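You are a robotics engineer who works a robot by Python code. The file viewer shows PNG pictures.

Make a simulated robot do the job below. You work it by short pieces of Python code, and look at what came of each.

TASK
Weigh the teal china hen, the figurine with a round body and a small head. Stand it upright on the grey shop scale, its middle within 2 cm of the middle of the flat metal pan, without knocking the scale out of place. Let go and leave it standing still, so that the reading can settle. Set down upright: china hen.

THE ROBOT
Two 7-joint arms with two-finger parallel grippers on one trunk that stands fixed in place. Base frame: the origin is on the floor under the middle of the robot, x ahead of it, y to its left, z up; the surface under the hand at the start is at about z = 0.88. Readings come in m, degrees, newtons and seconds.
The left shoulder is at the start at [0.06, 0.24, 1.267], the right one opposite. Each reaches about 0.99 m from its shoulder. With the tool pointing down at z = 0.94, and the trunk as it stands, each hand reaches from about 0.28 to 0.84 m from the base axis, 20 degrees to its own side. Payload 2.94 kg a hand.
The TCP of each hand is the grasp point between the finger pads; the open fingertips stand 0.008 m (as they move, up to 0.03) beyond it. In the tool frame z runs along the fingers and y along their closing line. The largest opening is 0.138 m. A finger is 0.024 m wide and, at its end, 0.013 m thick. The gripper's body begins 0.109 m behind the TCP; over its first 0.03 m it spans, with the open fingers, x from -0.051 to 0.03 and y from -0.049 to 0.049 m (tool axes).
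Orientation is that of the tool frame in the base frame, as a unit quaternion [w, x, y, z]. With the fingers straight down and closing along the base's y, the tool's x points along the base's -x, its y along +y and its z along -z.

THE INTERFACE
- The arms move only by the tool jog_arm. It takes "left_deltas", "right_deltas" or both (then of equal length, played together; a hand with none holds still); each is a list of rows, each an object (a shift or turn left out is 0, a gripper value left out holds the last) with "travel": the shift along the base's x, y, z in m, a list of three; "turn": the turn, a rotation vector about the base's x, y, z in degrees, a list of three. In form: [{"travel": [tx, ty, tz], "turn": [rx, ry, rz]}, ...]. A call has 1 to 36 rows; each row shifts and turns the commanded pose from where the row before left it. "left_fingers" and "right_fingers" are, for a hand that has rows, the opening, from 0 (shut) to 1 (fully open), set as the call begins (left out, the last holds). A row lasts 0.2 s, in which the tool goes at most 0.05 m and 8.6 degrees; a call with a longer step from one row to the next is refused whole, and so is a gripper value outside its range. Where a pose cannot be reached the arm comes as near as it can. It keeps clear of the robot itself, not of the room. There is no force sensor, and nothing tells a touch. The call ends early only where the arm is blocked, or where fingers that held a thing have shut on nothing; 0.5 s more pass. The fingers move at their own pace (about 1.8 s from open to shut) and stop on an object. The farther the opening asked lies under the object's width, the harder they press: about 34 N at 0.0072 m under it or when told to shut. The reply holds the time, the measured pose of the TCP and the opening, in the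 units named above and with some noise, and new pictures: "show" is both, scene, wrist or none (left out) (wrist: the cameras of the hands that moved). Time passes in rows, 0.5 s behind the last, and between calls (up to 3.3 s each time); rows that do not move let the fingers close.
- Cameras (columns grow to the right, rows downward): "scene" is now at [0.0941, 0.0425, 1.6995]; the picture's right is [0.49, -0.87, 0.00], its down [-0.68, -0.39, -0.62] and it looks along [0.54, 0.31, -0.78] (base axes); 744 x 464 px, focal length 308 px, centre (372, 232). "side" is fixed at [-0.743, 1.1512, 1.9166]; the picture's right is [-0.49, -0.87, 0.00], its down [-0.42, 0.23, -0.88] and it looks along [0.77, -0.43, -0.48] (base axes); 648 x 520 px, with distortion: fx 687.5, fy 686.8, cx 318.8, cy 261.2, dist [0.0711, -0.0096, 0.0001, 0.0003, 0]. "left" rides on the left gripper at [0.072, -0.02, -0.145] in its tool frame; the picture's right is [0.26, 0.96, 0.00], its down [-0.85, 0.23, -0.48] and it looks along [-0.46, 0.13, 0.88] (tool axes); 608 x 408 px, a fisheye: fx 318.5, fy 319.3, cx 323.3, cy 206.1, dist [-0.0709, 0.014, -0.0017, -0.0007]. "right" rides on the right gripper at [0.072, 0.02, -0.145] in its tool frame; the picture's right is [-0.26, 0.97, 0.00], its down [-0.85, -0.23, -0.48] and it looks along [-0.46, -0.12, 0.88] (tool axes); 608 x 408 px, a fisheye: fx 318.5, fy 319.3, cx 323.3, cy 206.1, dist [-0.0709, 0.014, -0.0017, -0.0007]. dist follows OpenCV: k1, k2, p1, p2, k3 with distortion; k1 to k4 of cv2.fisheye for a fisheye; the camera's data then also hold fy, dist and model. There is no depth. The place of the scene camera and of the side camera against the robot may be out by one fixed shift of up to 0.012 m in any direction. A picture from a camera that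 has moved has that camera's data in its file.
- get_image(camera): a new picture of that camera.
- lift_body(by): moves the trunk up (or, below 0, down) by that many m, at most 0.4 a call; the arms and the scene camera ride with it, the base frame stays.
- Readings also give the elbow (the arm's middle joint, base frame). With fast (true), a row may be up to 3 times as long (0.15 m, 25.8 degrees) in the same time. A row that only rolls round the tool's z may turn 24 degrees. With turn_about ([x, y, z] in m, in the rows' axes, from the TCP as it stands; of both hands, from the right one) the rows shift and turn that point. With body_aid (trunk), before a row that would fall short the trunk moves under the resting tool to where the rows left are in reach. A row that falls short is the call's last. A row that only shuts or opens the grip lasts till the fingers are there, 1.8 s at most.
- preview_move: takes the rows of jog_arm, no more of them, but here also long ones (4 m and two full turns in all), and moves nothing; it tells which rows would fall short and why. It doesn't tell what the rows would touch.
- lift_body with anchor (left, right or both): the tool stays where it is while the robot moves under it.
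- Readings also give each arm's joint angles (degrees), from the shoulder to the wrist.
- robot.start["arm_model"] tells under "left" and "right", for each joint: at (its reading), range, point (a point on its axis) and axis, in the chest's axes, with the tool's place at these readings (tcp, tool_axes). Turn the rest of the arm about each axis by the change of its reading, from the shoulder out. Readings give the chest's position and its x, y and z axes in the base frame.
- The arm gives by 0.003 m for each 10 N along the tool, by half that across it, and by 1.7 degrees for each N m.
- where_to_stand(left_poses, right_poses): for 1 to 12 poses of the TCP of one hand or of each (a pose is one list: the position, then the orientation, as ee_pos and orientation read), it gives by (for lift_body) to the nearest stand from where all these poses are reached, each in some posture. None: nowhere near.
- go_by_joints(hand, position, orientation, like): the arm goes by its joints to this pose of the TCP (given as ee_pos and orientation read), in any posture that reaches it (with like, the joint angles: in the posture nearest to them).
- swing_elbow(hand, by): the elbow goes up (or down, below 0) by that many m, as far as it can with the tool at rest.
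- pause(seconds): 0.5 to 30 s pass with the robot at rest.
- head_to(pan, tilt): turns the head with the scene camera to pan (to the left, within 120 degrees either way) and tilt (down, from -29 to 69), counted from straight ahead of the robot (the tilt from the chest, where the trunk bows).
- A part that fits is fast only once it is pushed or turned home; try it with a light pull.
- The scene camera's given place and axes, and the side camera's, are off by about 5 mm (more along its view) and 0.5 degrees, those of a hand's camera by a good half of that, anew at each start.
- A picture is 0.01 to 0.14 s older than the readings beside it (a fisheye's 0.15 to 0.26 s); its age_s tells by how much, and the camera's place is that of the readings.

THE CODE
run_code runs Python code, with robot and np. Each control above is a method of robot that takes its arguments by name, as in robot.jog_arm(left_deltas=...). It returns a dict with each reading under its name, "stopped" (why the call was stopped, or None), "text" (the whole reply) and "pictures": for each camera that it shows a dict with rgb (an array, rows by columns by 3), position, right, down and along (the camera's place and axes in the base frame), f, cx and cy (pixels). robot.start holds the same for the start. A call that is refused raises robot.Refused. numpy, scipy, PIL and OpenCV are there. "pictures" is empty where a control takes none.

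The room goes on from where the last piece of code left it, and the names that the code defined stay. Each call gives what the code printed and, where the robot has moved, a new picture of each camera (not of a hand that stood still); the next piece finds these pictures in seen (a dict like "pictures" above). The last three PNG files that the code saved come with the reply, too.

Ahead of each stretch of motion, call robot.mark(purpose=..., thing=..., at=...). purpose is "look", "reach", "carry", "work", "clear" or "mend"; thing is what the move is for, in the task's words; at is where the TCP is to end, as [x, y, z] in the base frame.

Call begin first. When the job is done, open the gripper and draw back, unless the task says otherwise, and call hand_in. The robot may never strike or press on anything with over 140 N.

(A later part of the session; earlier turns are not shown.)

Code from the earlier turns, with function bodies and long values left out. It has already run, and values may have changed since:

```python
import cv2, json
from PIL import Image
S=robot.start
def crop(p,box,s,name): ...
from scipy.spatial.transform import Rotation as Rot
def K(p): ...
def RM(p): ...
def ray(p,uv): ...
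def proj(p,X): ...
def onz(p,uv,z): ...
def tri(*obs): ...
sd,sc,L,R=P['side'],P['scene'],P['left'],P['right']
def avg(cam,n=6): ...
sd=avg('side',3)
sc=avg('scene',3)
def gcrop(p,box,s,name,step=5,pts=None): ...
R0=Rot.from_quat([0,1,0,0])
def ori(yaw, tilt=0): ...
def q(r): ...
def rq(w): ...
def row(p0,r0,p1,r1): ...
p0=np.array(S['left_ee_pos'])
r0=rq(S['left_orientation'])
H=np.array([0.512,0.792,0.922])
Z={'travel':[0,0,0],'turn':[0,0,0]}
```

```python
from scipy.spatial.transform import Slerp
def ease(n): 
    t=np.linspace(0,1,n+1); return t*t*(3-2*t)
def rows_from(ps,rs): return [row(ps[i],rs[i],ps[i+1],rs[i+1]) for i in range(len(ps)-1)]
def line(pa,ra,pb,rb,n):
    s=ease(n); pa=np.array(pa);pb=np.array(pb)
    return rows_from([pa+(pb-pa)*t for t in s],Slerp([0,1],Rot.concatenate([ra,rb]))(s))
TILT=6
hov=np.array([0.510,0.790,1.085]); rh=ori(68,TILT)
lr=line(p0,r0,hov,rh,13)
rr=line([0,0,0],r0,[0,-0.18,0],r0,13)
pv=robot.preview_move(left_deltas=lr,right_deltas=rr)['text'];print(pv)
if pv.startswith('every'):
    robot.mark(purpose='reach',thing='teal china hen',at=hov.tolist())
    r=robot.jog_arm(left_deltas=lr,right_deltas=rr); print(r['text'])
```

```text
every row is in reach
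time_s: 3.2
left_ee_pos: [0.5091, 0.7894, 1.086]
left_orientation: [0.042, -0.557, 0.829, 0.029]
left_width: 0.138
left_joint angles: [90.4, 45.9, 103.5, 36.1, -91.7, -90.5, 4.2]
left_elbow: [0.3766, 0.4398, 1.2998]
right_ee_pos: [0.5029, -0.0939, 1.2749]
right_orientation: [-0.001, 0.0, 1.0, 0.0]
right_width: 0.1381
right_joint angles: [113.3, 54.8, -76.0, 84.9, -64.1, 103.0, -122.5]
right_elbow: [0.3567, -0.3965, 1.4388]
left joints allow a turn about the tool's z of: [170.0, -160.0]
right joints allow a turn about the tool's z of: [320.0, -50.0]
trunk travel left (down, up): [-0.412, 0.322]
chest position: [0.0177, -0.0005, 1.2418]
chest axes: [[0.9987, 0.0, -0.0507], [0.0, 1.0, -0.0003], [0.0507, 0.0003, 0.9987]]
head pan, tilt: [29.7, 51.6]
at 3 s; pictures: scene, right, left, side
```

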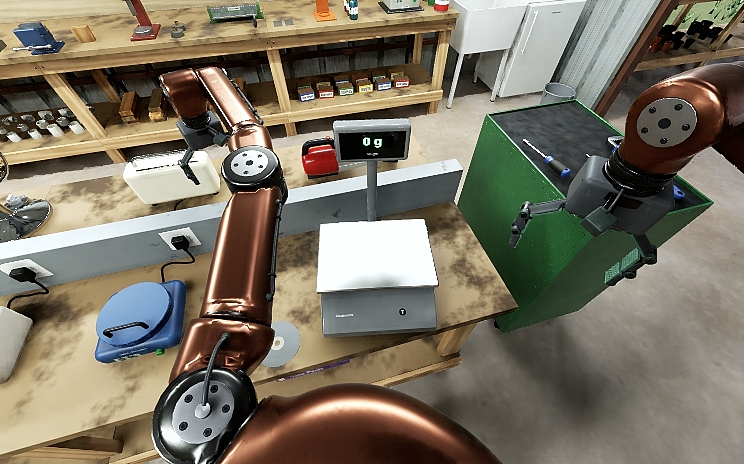

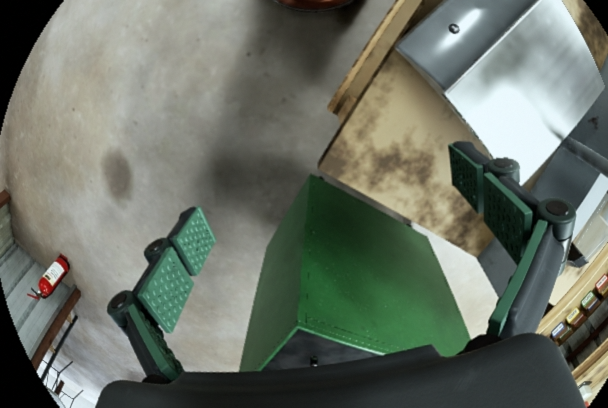

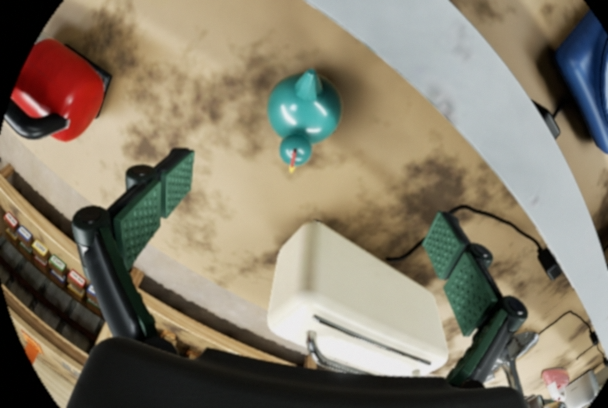

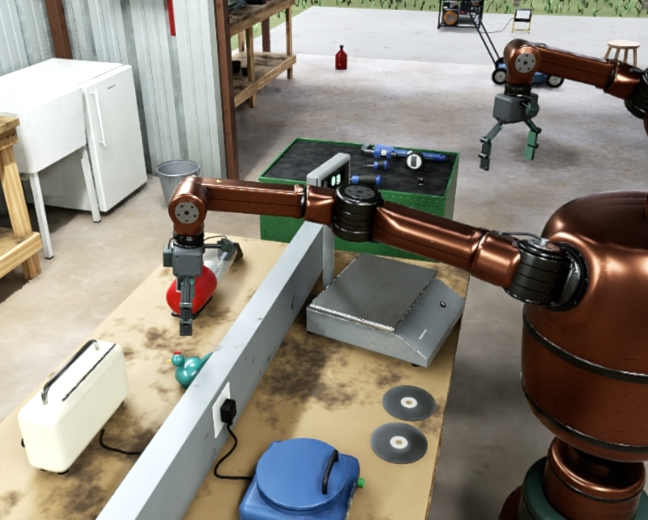

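```python
L1=avg('left',3); sd1=avg('side',2); sc1=avg('scene',2); R1=seen['right']
gcrop(L1,(250,55,360,185),8,'a.png',10)
gcrop(sd1,(140,220,250,400),6,'b.png',10)
gcrop(sc1,(305,205,450,345),7,'c.png',10)
print('head',tri((L1,(295,150)),(sd,(177.5,359.5)),(sc,(236.2,193.2))))
print('head',tri((L1,(295,150)),(sd,(177.5,359.5))))
print('beak',tri((L1,(290.5,174)),(sd,(165,361))))
print('tail',tri((L1,(312,69)),(sd,(212,351.5))))
print('body',tri((L1,(304,108)),(sd,(191,372))))
for z in (1.01,1.02,1.03,1.04):
    print(z,[onz(L1,u,z)[:2].sum().round(4) for u in [(307,0),(430,102),(530,230)]],[onz(L,u,z)[:2].sum().round(4) for u in [(157,338),(303,285),(380,253),(520,181)]],[onz(sd,u,z)[:2].sum().round(4) for u in [(166,420),(236,320)]],[onz(sc,u,z)[:2].sum().round(4) for u in [(190,208),(290,189.6)]])
```

```text
head (array([0.5314, 0.8156, 0.9574]), [0.011, 0.0026, 0.0109])
head (array([0.5414, 0.813 , 0.9512]), [0.0032, 0.0032])
beak (array([0.5505, 0.8389, 0.9504]), [0.0024, 0.0024])
tail (array([0.5152, 0.7376, 0.9622]), [0.0025, 0.0025])
body (array([0.5331, 0.7862, 0.9096]), [0.0019, 0.0019])
1.01 [np.float64(1.1928), np.float64(1.1948), np.float64(1.2052)] [np.float64(1.202), np.float64(1.2022), np.float64(1.2059), np.float64(1.2064)] [np.float64(1.2006), np.float64(1.2016)] [np.float64(1.2151), np.float64(1.2156)]
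1.02 [np.float64(1.1929), np.float64(1.1948), np.float64(1.2047)] [np.float64(1.1913), np.float64(1.1915), np.float64(1.1951), np.float64(1.1956)] [np.float64(1.1918), np.float64(1.1929)] [np.float64(1.1994), np.float64(1.1999)]
1.03 [np.float64(1.193), np.float64(1.1948), np.float64(1.2043)] [np.float64(1.1806), np.float64(1.1808), np.float64(1.1843), np.float64(1.1848)] [np.float64(1.1831), np.float64(1.1841)] [np.float64(1.1838), np.float64(1.1843)]
1.04 [np.float64(1.1932), np.float64(1.1949), np.float64(1.2038)] [np.float64(1.1699), np.float64(1.1701), np.float64(1.1735), np.float64(1.174)] [np.float64(1.1744), np.float64(1.1754)] [np.float64(1.1682), np.float64(1.1686)]
at 3 s; pictures: a.png, b.png, c.png
```

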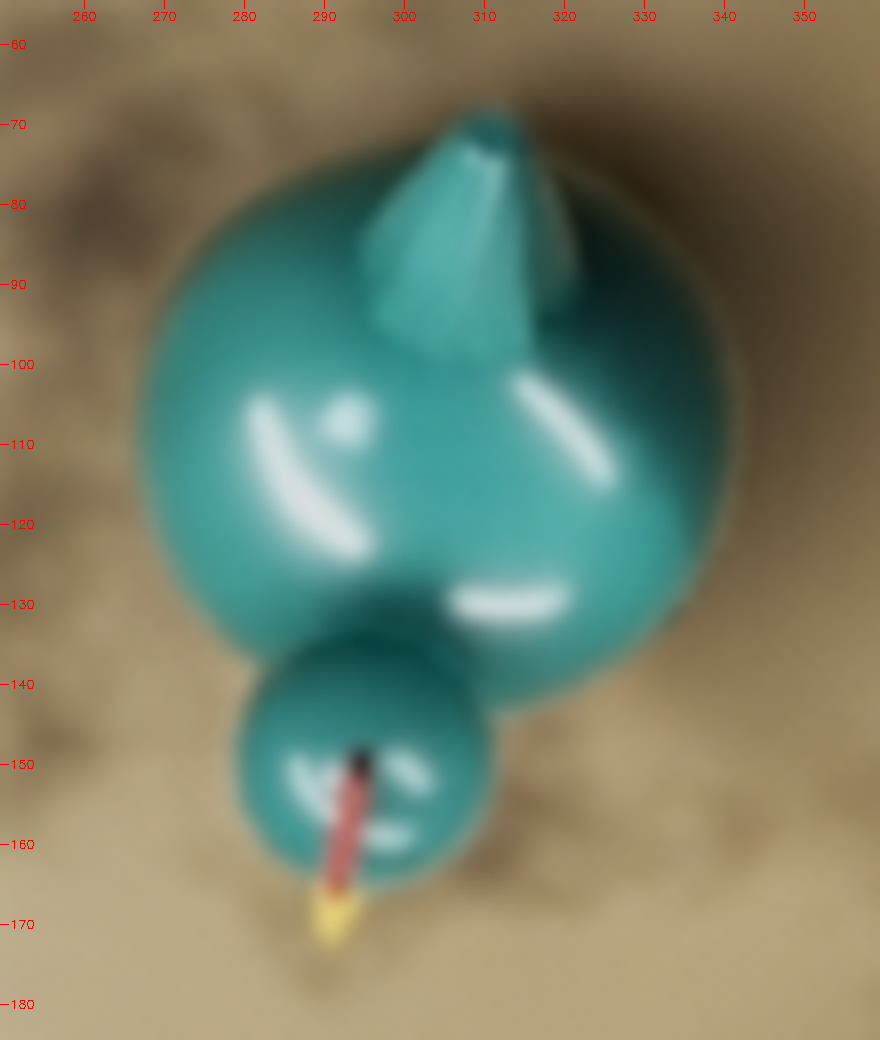

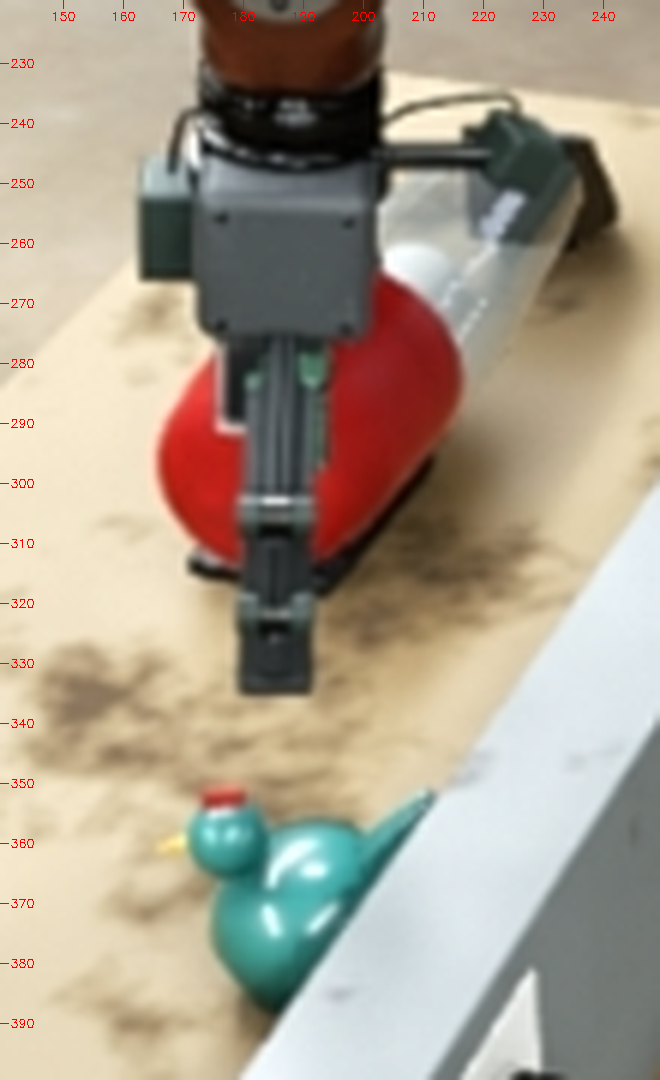

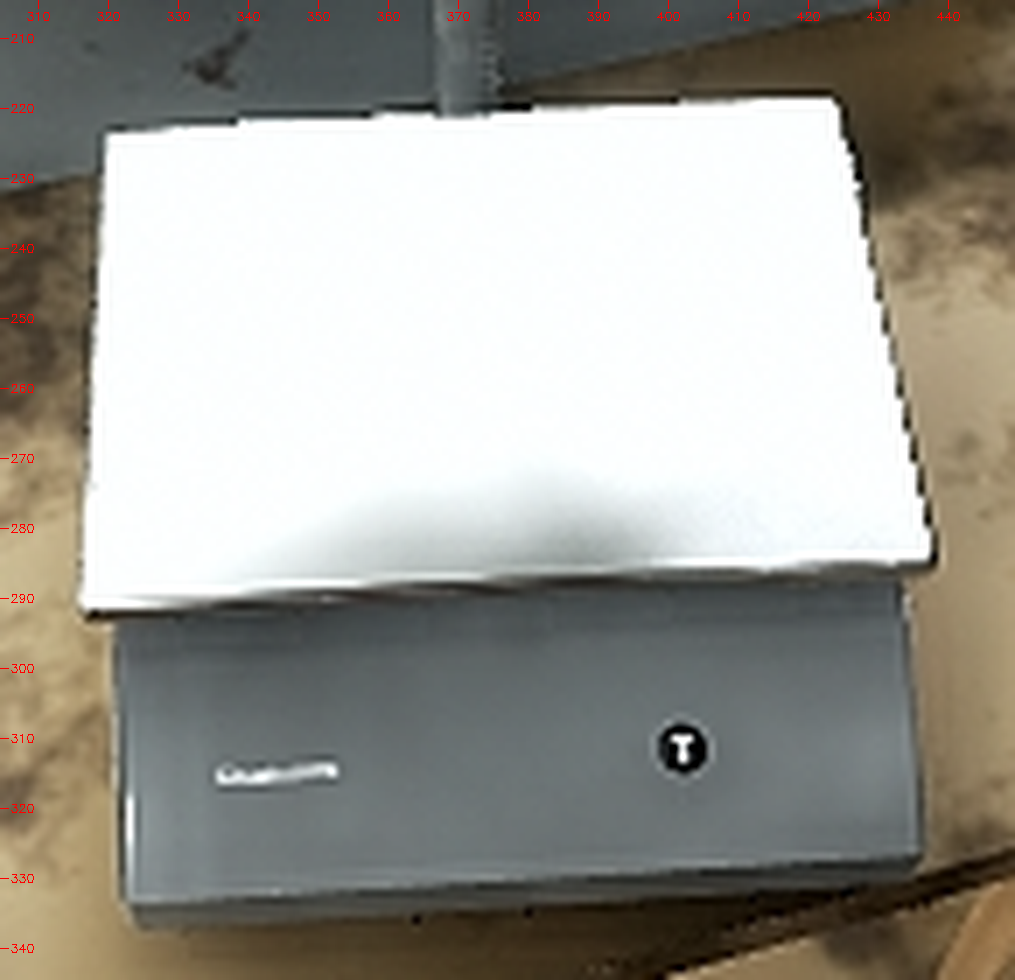

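```python
st1=r
def tool(st,h,v): return np.array(st[h+'_ee_pos'])+rq(st[h+'_orientation']).apply(v)
tips=[[x,s*y,0.008] for s in(1,-1) for y in(0.069,0.082) for x in(-.012,.012)]
def pair(name,items):
    ims=[]
    for p,box,s,pts in items:
        gcrop(p,box,s,'t.jpg',10,pts); ims.append(np.array(Image.open('t.jpg')))
    h=max(i.shape[0] for i in ims)
    Image.fromarray(np.hstack([np.pad(i,((0,h-i.shape[0]),(0,4),(0,0))) for i in ims])).save(name)
pair('a.png',[(sd1,(165,290,210,345),8,proj(sd1,tool(st1,'left',tips))),(sd1,(470,120,550,180),8,proj(sd1,tool(st1,'right',tips))),(sd,(260,220,360,290),7,proj(sd,tool(S,'left',tips)))])
pair('b.png',[(sc1,(500,195,660,300),5,proj(sc1,tool(st1,'right',tips))),(sc,(190,160,280,225),8,proj(sc,tool(S,'left',tips)))])
gcrop(L1,(0,0,608,408),2,'c.png',50,proj(L1,tool(st1,'left',tips)))
```

```text
at 3 s; pictures: a.png, b.png, c.png
```

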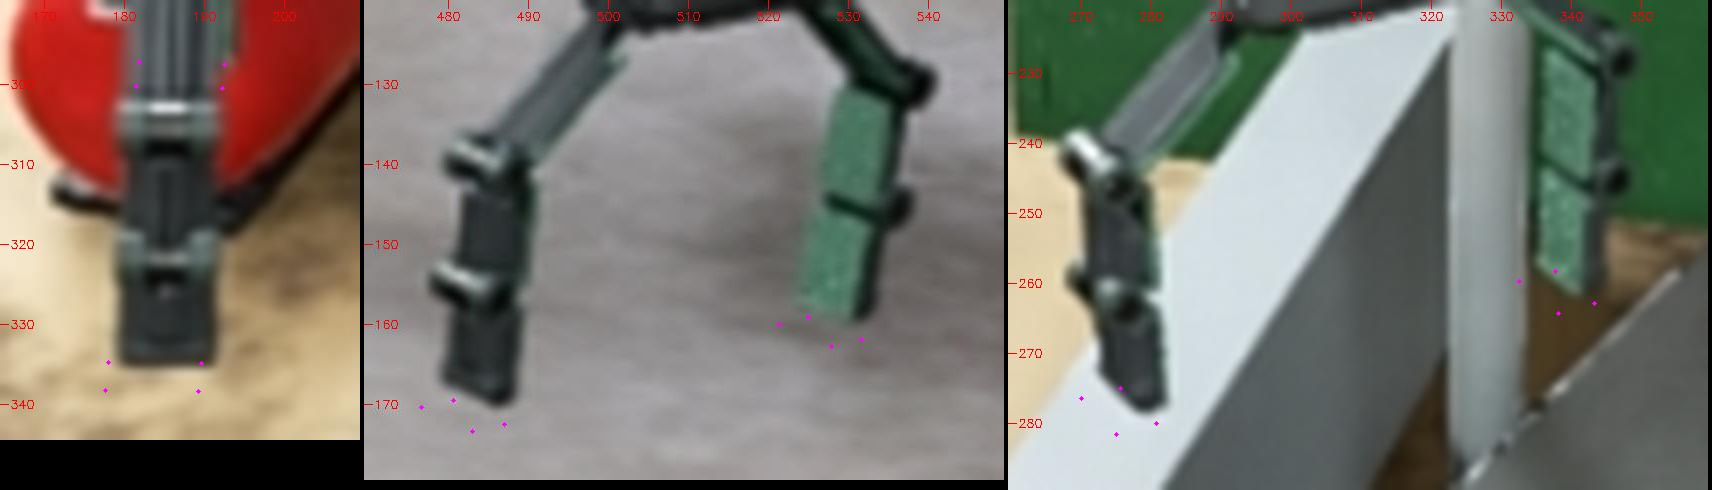

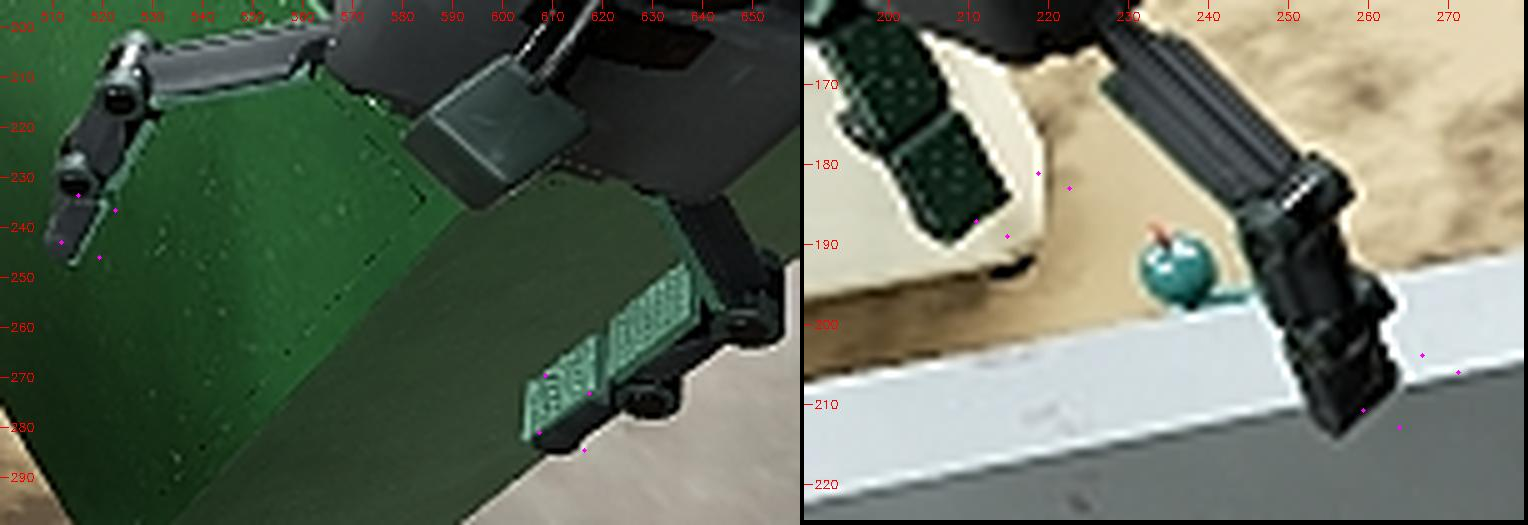

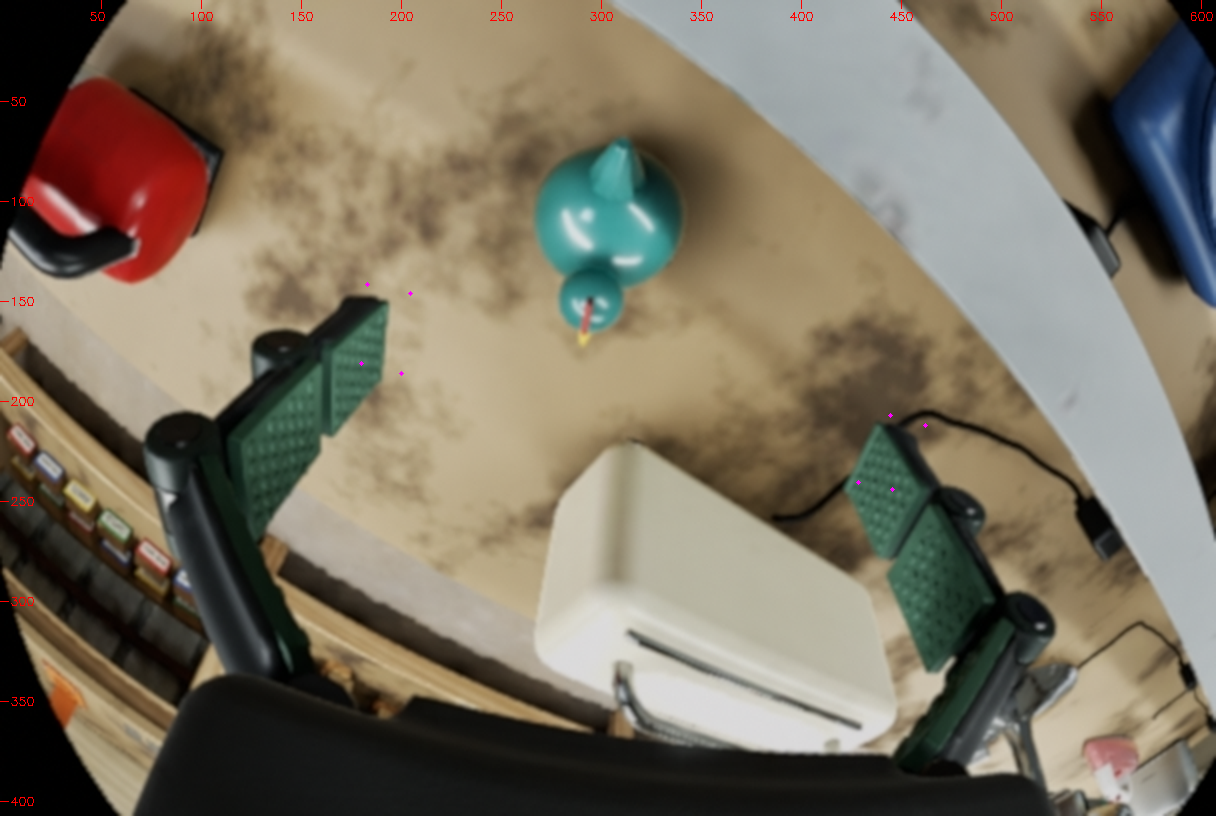

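```python
from scipy.optimize import least_squares
def adj(p,e):
    M=RM(p); M2=M@Rot.from_rotvec(e[3:]).as_matrix(); o=dict(p)
    o['position']=np.array(p['position'])+M@e[:3]; o['right'],o['down'],o['along']=M2.T; return o
a=.0118
fix=[('left',L1,st1,'left',(a,-.069),(193.5,150.5)),('left',L1,st1,'left',(-a,-.069),(190.5,190)),('left',L1,st1,'left',(a,.069),(439,211)),('left',L1,st1,'left',(-a,.069),(422.5,243)),
('right',R,S,'right',(a,-.069),(199,207)),('right',R,S,'right',(-a,-.069),(215,240)),('right',R,S,'right',(a,.069),(449,145)),('right',R,S,'right',(-a,.069),(452,184)),
('scene',sc1,st1,'right',(a,.069),(514,247.5)),('scene',sc1,st1,'right',(a,-.069),(604.5,282.5)),('scene',sc1,st1,'right',(-a,-.069),(605,271.5)),
('scene',sc,S,'left',(a,.069),(207.5,190)),('scene',sc,S,'left',(-a,.069),(215.3,184.3)),('scene',sc,S,'left',(a,-.082),(256,214)),('scene',sc,S,'left',(-a,-.082),(263.7,208)),
('side',sd,st1,'left',(-a,.082),(179.3,335)),('side',sd,st1,'left',(a,.082),(191.2,335.2)),
('side',sd,st1,'right',(-a,-.069),(523.8,157.3)),('side',sd,st1,'right',(a,-.069),(530.3,159.8)),('side',sd,st1,'right',(-a,.082),(479.3,167)),('side',sd,st1,'right',(a,.082),(486,170.2)),
('side',sd,S,'left',(-a,-.069),(335,257)),('side',sd,S,'left',(a,-.069),(340.3,261.3)),('side',sd,S,'left',(-a,.082),(272.7,273.5)),('side',sd,S,'left',(a,.082),(278,278.5))]
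free={'BR':[('side',sd,(363.6,253)),('scene',sc1,(424,218.8)),('right',R,(426.4,214.7))],
'FR':[('side',sd,(437.6,271)),('scene',sc1,(438,284.3)),('right',R,(325,120.4)),('left',L,(43,156.4))],
'FL':[('side',sd,(394,328.3)),('left',L,(159,67.4)),('scene',sc1,(316.4,291))],
'BL':[('side',sd,(309.6,304)),('left',L,(226.5,215.7)),('right',R,(548.7,90.4)),('scene',sc1,(319.6,223.4))],
'T':[('side',sd,(442.6,303.8)),('scene',sc1,(402,311.5)),('left',L,(69.5,100.3)),('right',R,(342.4,45.5)),('right',R1,(454,28))],
'tc':[('side',sd,(470.3,267.6)),('scene',sc,(518,307)),('left',L,(26.3,166.7)),('right',R,(230,192)),('right',R1,(319,165))],
'mark':[('right',R,(540,131)),('side',sd,(292.5,303)),('left',L,(232,246)),('scene',sc1,(334.5,214))],
'head':[('left',L1,(295,149.6)),('side',sd,(177.5,359.3)),('scene',sc,(236.2,193.2))],
'beak':[('left',L1,(290.6,173.5)),('side',sd,(165,361))],
'tail':[('left',L1,(310.5,70.5)),('side',sd,(211.5,352.3))],
'body':[('left',L1,(304,108)),('side',sd,(191.3,372.8))],
'comb':[('left',L1,(293,158)),('side',sd,(176.7,351)),('scene',sc,(233.7,188.5))],
}
cams=['scene','side','left','right']
def solve(fix,free):
    names=list(free)
    x0=np.concatenate([np.zeros(24),[0.006]]+[tri(*[(p,u) for c,p,u in free[n]])[0] for n in names])
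    def res(x):
        E={c:x[6*i:6*i+6] for i,c in enumerate(cams)}; out=[]
        for c in cams:
            sp,sr=(0.009,0.009) if c in('scene','side') else (0.003,0.005)
            out+=list(E[c][:3]/sp)+list(E[c][3:]/sr)
        out.append((x[24]-.007)/.003)
        for c,p,st,h,xy,uv in fix: out+=list((proj(adj(p,E[c]),tool(st,h,[xy[0],xy[1],x[24]]))[0]-uv)/(1.5 if c==h else 0.8))
        X={n:x[25+3*i:28+3*i] for i,n in enumerate(names)}
        for n in names:
            for c,p,uv in free[n]: out+=list((proj(adj(p,E[c]),X[n])[0]-uv)/0.8)
        zs=np.array([X[n][2] for n in('BR','FR','FL','BL')]); out+=list((zs-zs.mean())/.001)
        return np.array(out)
    s=least_squares(res,x0,loss='soft_l1',x_scale=0.01); x=s.x
    print('rms',np.sqrt(np.mean(s.fun**2)),'max',abs(s.fun).max(),'ztip',x[24])
    return {c:x[6*i:6*i+6] for i,c in enumerate(cams)},{n:x[25+3*i:28+3*i] for i,n in enumerate(names)}
E,X=solve(fix,free)
for c in E: print(c,E[c][:3],np.degrees(E[c][3:]))
for n in X: print(n,X[n])
C=np.mean([X[n] for n in('BR','FR','FL','BL')],0);print('pan',C)
A=adj(L1,E['left'])
d1=ray(A,(266.8,108))[1];d2=ray(A,(341,108))[1]
print('dia',2*np.sin(np.arccos(d1@d2)/2)*np.linalg.norm(X['body']-A['position']))
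v=X['beak']-X['tail'];print('heading',np.degrees(np.arctan2(v[1],v[0])))
for z in (1.01,1.02,1.03):
    print(z,np.array([onz(A,u,z)[:2].sum() for u in [(307,0),(430,104)]]+[onz(adj(L,E['left']),u,z)[:2].sum() for u in [(157,338),(380,253)]]+[onz(adj(sd,E['side']),u,z)[:2].sum() for u in [(166,420),(236,320)]]+[onz(adj(sc,E['scene']),u,z)[:2].sum() for u in [(190,208),(290,189.6)]]))
```

```text
rms 0.5899405420341025 max 3.972178564364661 ztip 0.004637058278274327
scene [ 0.0128 -0.0066  0.0075] [-0.1895  0.0212  0.226 ]
side [-0.0066  0.0007  0.0043] [-0.115   0.0601 -0.0704]
left [ 0.0047 -0.0007 -0.0002] [-0.124   0.1378  0.2747]
right [0.0001 0.0002 0.0029] [-0.0446 -0.0544  0.0368]
BR [0.717  0.2006 0.9849]
FR [0.5291 0.08   0.9846]
FL [0.3602 0.3399 0.9849]
BL [0.5459 0.4639 0.9852]
T [0.4319 0.1324 0.9488]
tc [ 0.6331 -0.1373  0.8826]
mark [0.6317 0.4698 0.942 ]
head [0.5377 0.8163 0.95  ]
beak [0.5467 0.8421 0.9482]
tail [0.5123 0.742  0.9587]
body [0.5287 0.7894 0.9064]
comb [0.537  0.8146 0.9727]
pan [0.538  0.2711 0.9849]
dia 0.07610479077967426
heading 71.01024037528425
1.01 [1.1875 1.1914 1.2033 1.2108 1.2033 1.2037 1.2186 1.2163]
1.02 [1.1877 1.1914 1.1927 1.1999 1.1946 1.195  1.203  1.2007]
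1.03 [1.1878 1.1913 1.182  1.189  1.1859 1.1863 1.1874 1.1851]
at 3 s; pictures: none, as the robot has not moved
```

```python
G=np.array([0.528,0.789,0.920]); rg=ori(70,TILT)
n=10; s=ease(n); s2=np.concatenate([ease(6),np.ones(n-6)])
ps=[np.array([*(hov[:2]+(G-hov)[:2]*b),hov[2]+(G-hov)[2]*t]) for t,b in zip(s,s2)]
lr=rows_from(ps,Slerp([0,1],Rot.concatenate([rh,rg]))(s2))
pv=robot.preview_move(left_deltas=lr)['text'];print(pv)
if pv.startswith('every'):
    robot.mark(purpose='reach',thing='teal china hen',at=G.tolist())
    r=robot.jog_arm(left_deltas=lr,left_fingers=0.8); print(r['text']); st2=r
    L2=avg('left',2); A2=adj(L2,E['left'])
    gcrop(L2,(120,60,520,380),3,'a.png',20,proj(A2,[X[k] for k in('body','head','tail','beak','comb')]))
```

```text
every row is in reach
time_s: 5.9
left_ee_pos: [0.5268, 0.7879, 0.9197]
left_orientation: [0.042, -0.571, 0.819, 0.029]
left_width: 0.11
left_joint angles: [75.0, 42.3, 107.6, 30.6, -82.0, -80.2, 10.8]
left_elbow: [0.3663, 0.4506, 1.2056]
right_ee_pos: [0.503, -0.094, 1.2747]
right_orientation: [-0.001, 0.0, 1.0, 0.0]
right_width: 0.1381
right_joint angles: [113.3, 54.8, -76.0, 84.9, -64.1, 103.0, -122.4]
right_elbow: [0.3567, -0.3965, 1.4388]
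left joints allow a turn about the tool's z of: [180.0, -160.0]
trunk travel left (down, up): [-0.412, 0.322]
chest position: [0.0178, -0.0007, 1.2418]
chest axes: [[0.9987, 0.0, -0.0507], [0.0, 1.0, -0.0002], [0.0507, 0.0002, 0.9987]]
head pan, tilt: [29.7, 51.6]
at 6 s; pictures: scene, left, side, a.png
```

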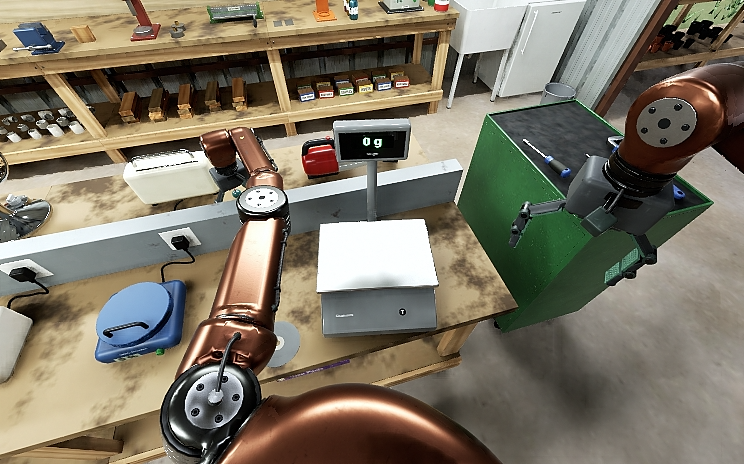

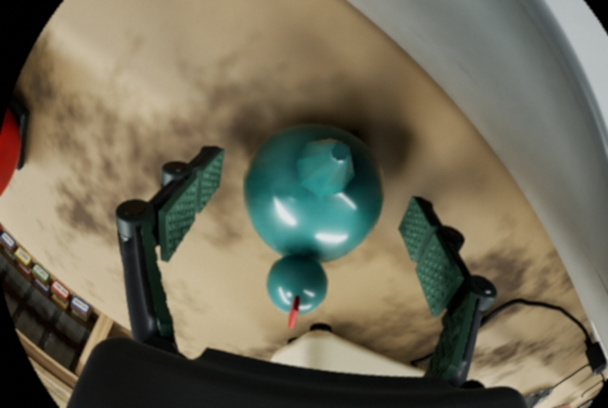

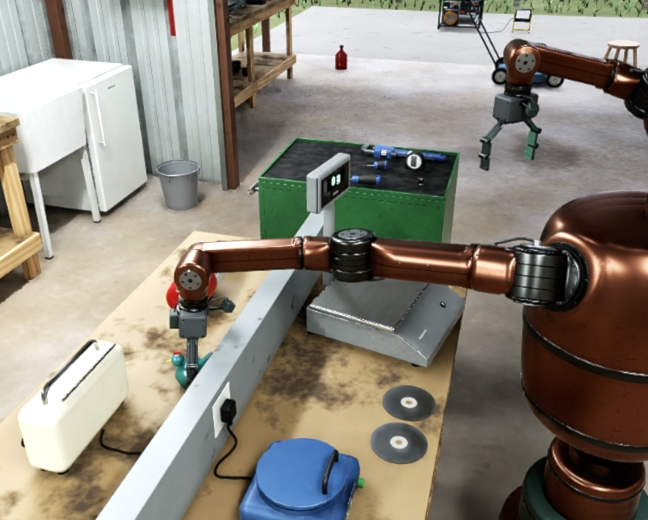

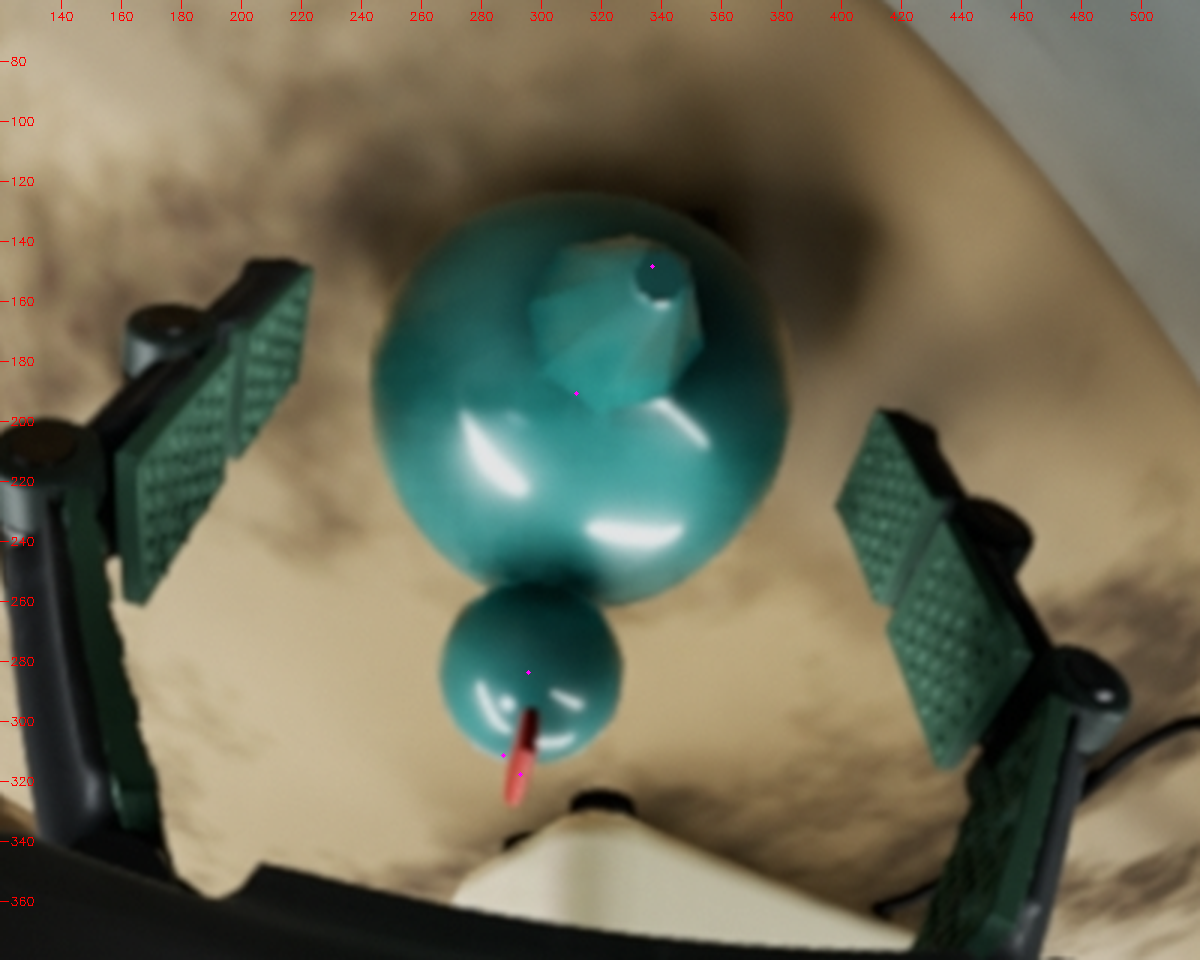

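```python
b=tri((A,(304,108)),(A2,(313,192.3)));print(b, rq(st2['left_orientation']).inv().apply(b[0]-st2['left_ee_pos']))
robot.mark(purpose='reach',thing='teal china hen',at=G.tolist())
r=robot.jog_arm(left_deltas=[Z],left_fingers=0.064/0.138); print(r['text']); st3=r
L3=avg('left',2); sd3=avg('side',2)
gcrop(L3,(120,60,520,380),3,'a.png',20)
gcrop(sd3,(150,280,250,400),8,'b.png',10)
```

```text
(array([0.528 , 0.7885, 0.9095]), [0.0003, 0.0003]) [ 0.0001 -0.0009  0.0102]
time_s: 7.1
left_ee_pos: [0.5257, 0.7869, 0.9208]
left_orientation: [0.041, -0.572, 0.819, 0.029]
left_width: 0.0794
left_joint angles: [74.9, 42.5, 107.5, 30.2, -81.9, -80.3, 11.0]
left_elbow: [0.3686, 0.4527, 1.2071]
right_ee_pos: [0.5029, -0.0939, 1.2747]
right_orientation: [-0.001, 0.0, 1.0, 0.0]
right_width: 0.1381
right_joint angles: [113.3, 54.7, -76.0, 84.9, -64.1, 103.0, -122.4]
right_elbow: [0.3567, -0.3965, 1.4388]
left joints allow a turn about the tool's z of: [180.0, -160.0]
trunk travel left (down, up): [-0.412, 0.322]
chest position: [0.0178, -0.0006, 1.2418]
chest axes: [[0.9987, 0.0, -0.0507], [0.0, 1.0, -0.0002], [0.0507, 0.0002, 0.9987]]
head pan, tilt: [29.7, 51.6]
at 7 s; pictures: scene, left, side, a.png, b.png
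```

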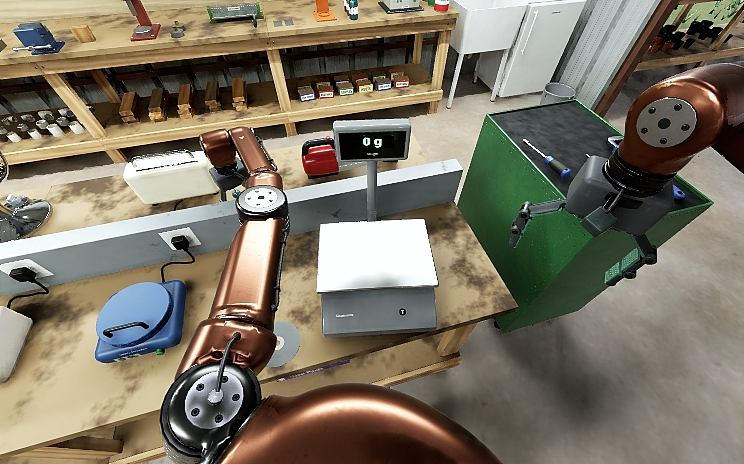

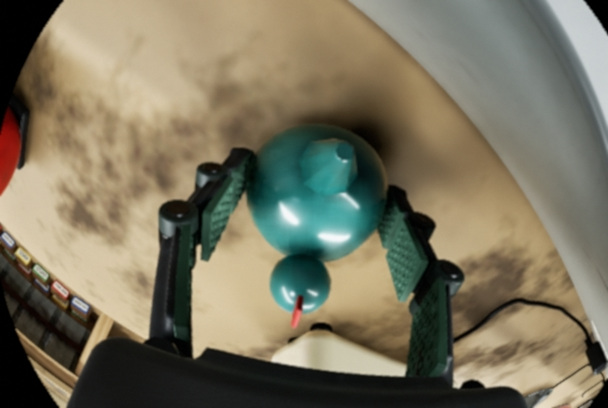

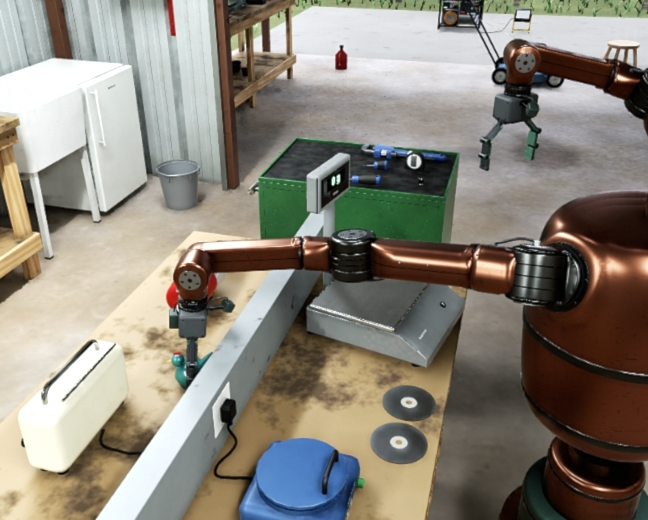

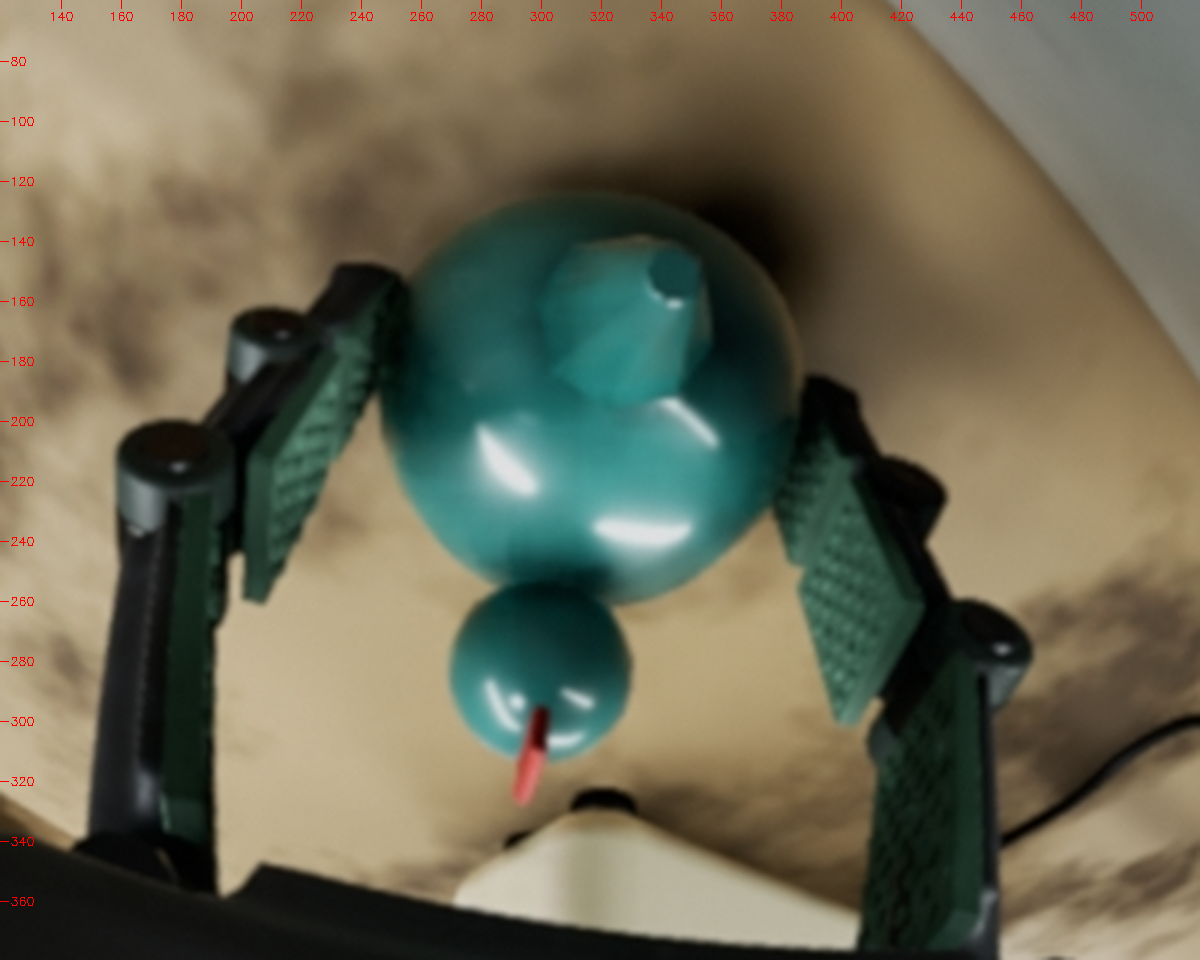

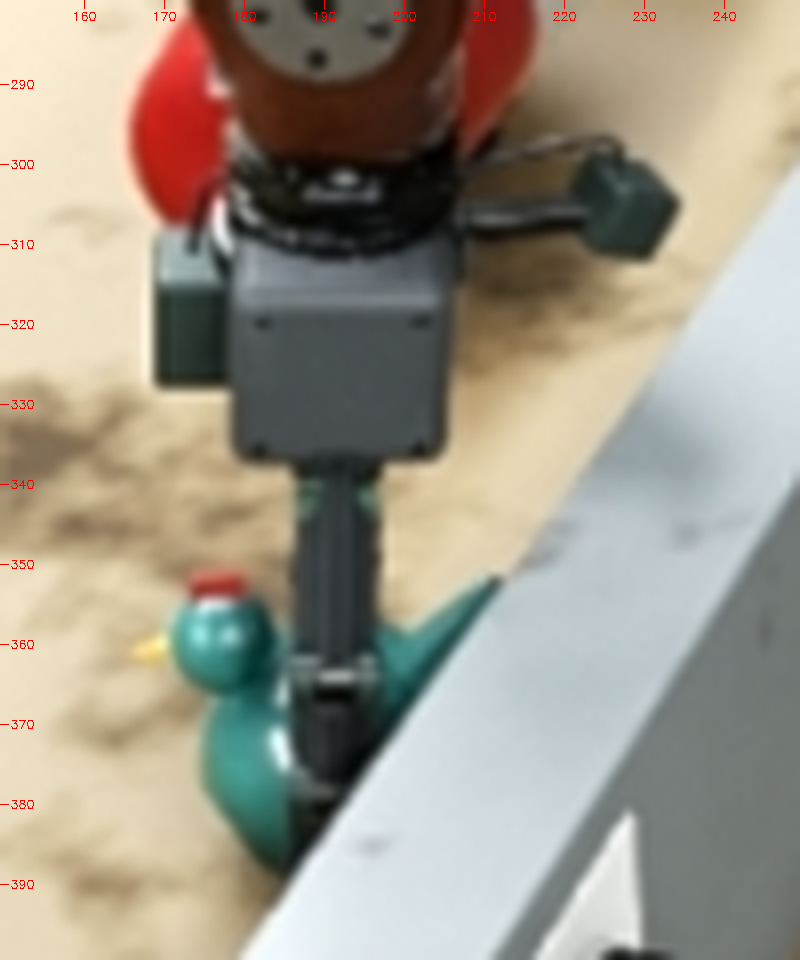

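```python
UP=np.array([0.524,0.784,1.115])
lr=line(G,rg,UP,rg,10)
pv=robot.preview_move(left_deltas=lr)['text'];print(pv)
sdA=adj(sd3,E['side']); scA=adj(sc1,E['scene'])
print('disp TL',tri((sdA,(319,177)),(scA,(334,127))),'TR',tri((sdA,(350,155)),(scA,(411,124))),'BL',tri((sdA,(319,213)),(scA,(338,163))))
if pv.startswith('every'):
    robot.mark(purpose='carry',thing='teal china hen',at=UP.tolist())
    r=robot.jog_arm(left_deltas=lr); print(r['text']); st4=r
    L4=avg('left',2); sd4=avg('side',3)
    gcrop(L4,(120,60,520,380),3,'a.png',20)
    gcrop(sd4,(145,260,225,340),12,'b.png',5)
```

```text
every row is in reach
disp TL (array([0.5976, 0.4115, 1.3001]), [0.0016, 0.0016]) TR (array([0.6941, 0.2667, 1.2986]), [0.002, 0.002]) BL (array([0.5965, 0.4103, 1.2034]), [0.0013, 0.0013])
time_s: 9.1
left_ee_pos: [0.524, 0.7845, 1.0833]
left_orientation: [0.042, -0.571, 0.819, 0.029]
left_width: 0.0636
left_joint angles: [89.9, 46.3, 102.8, 32.6, -90.8, -91.0, 9.2]
left_elbow: [0.3751, 0.4445, 1.2987]
right_ee_pos: [0.5028, -0.0941, 1.2749]
right_orientation: [-0.001, 0.0, 1.0, 0.0]
right_width: 0.1381
right_joint angles: [113.5, 54.7, -75.9, 84.7, -64.0, 103.3, -122.5]
right_elbow: [0.3568, -0.3929, 1.4404]
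left joints allow a turn about the tool's z of: [180.0, -160.0]
trunk travel left (down, up): [-0.41, 0.324]
chest position: [0.0181, -0.0005, 1.239]
chest axes: [[0.9987, 0.0, -0.0516], [0.0, 1.0, -0.0001], [0.0516, 0.0001, 0.9987]]
head pan, tilt: [29.7, 51.6]
stopped in row 8 (left hand): the held thing left the tool; the commanded pose is now the measured one
at 9 s; pictures: scene, left, side, a.png, b.png
```

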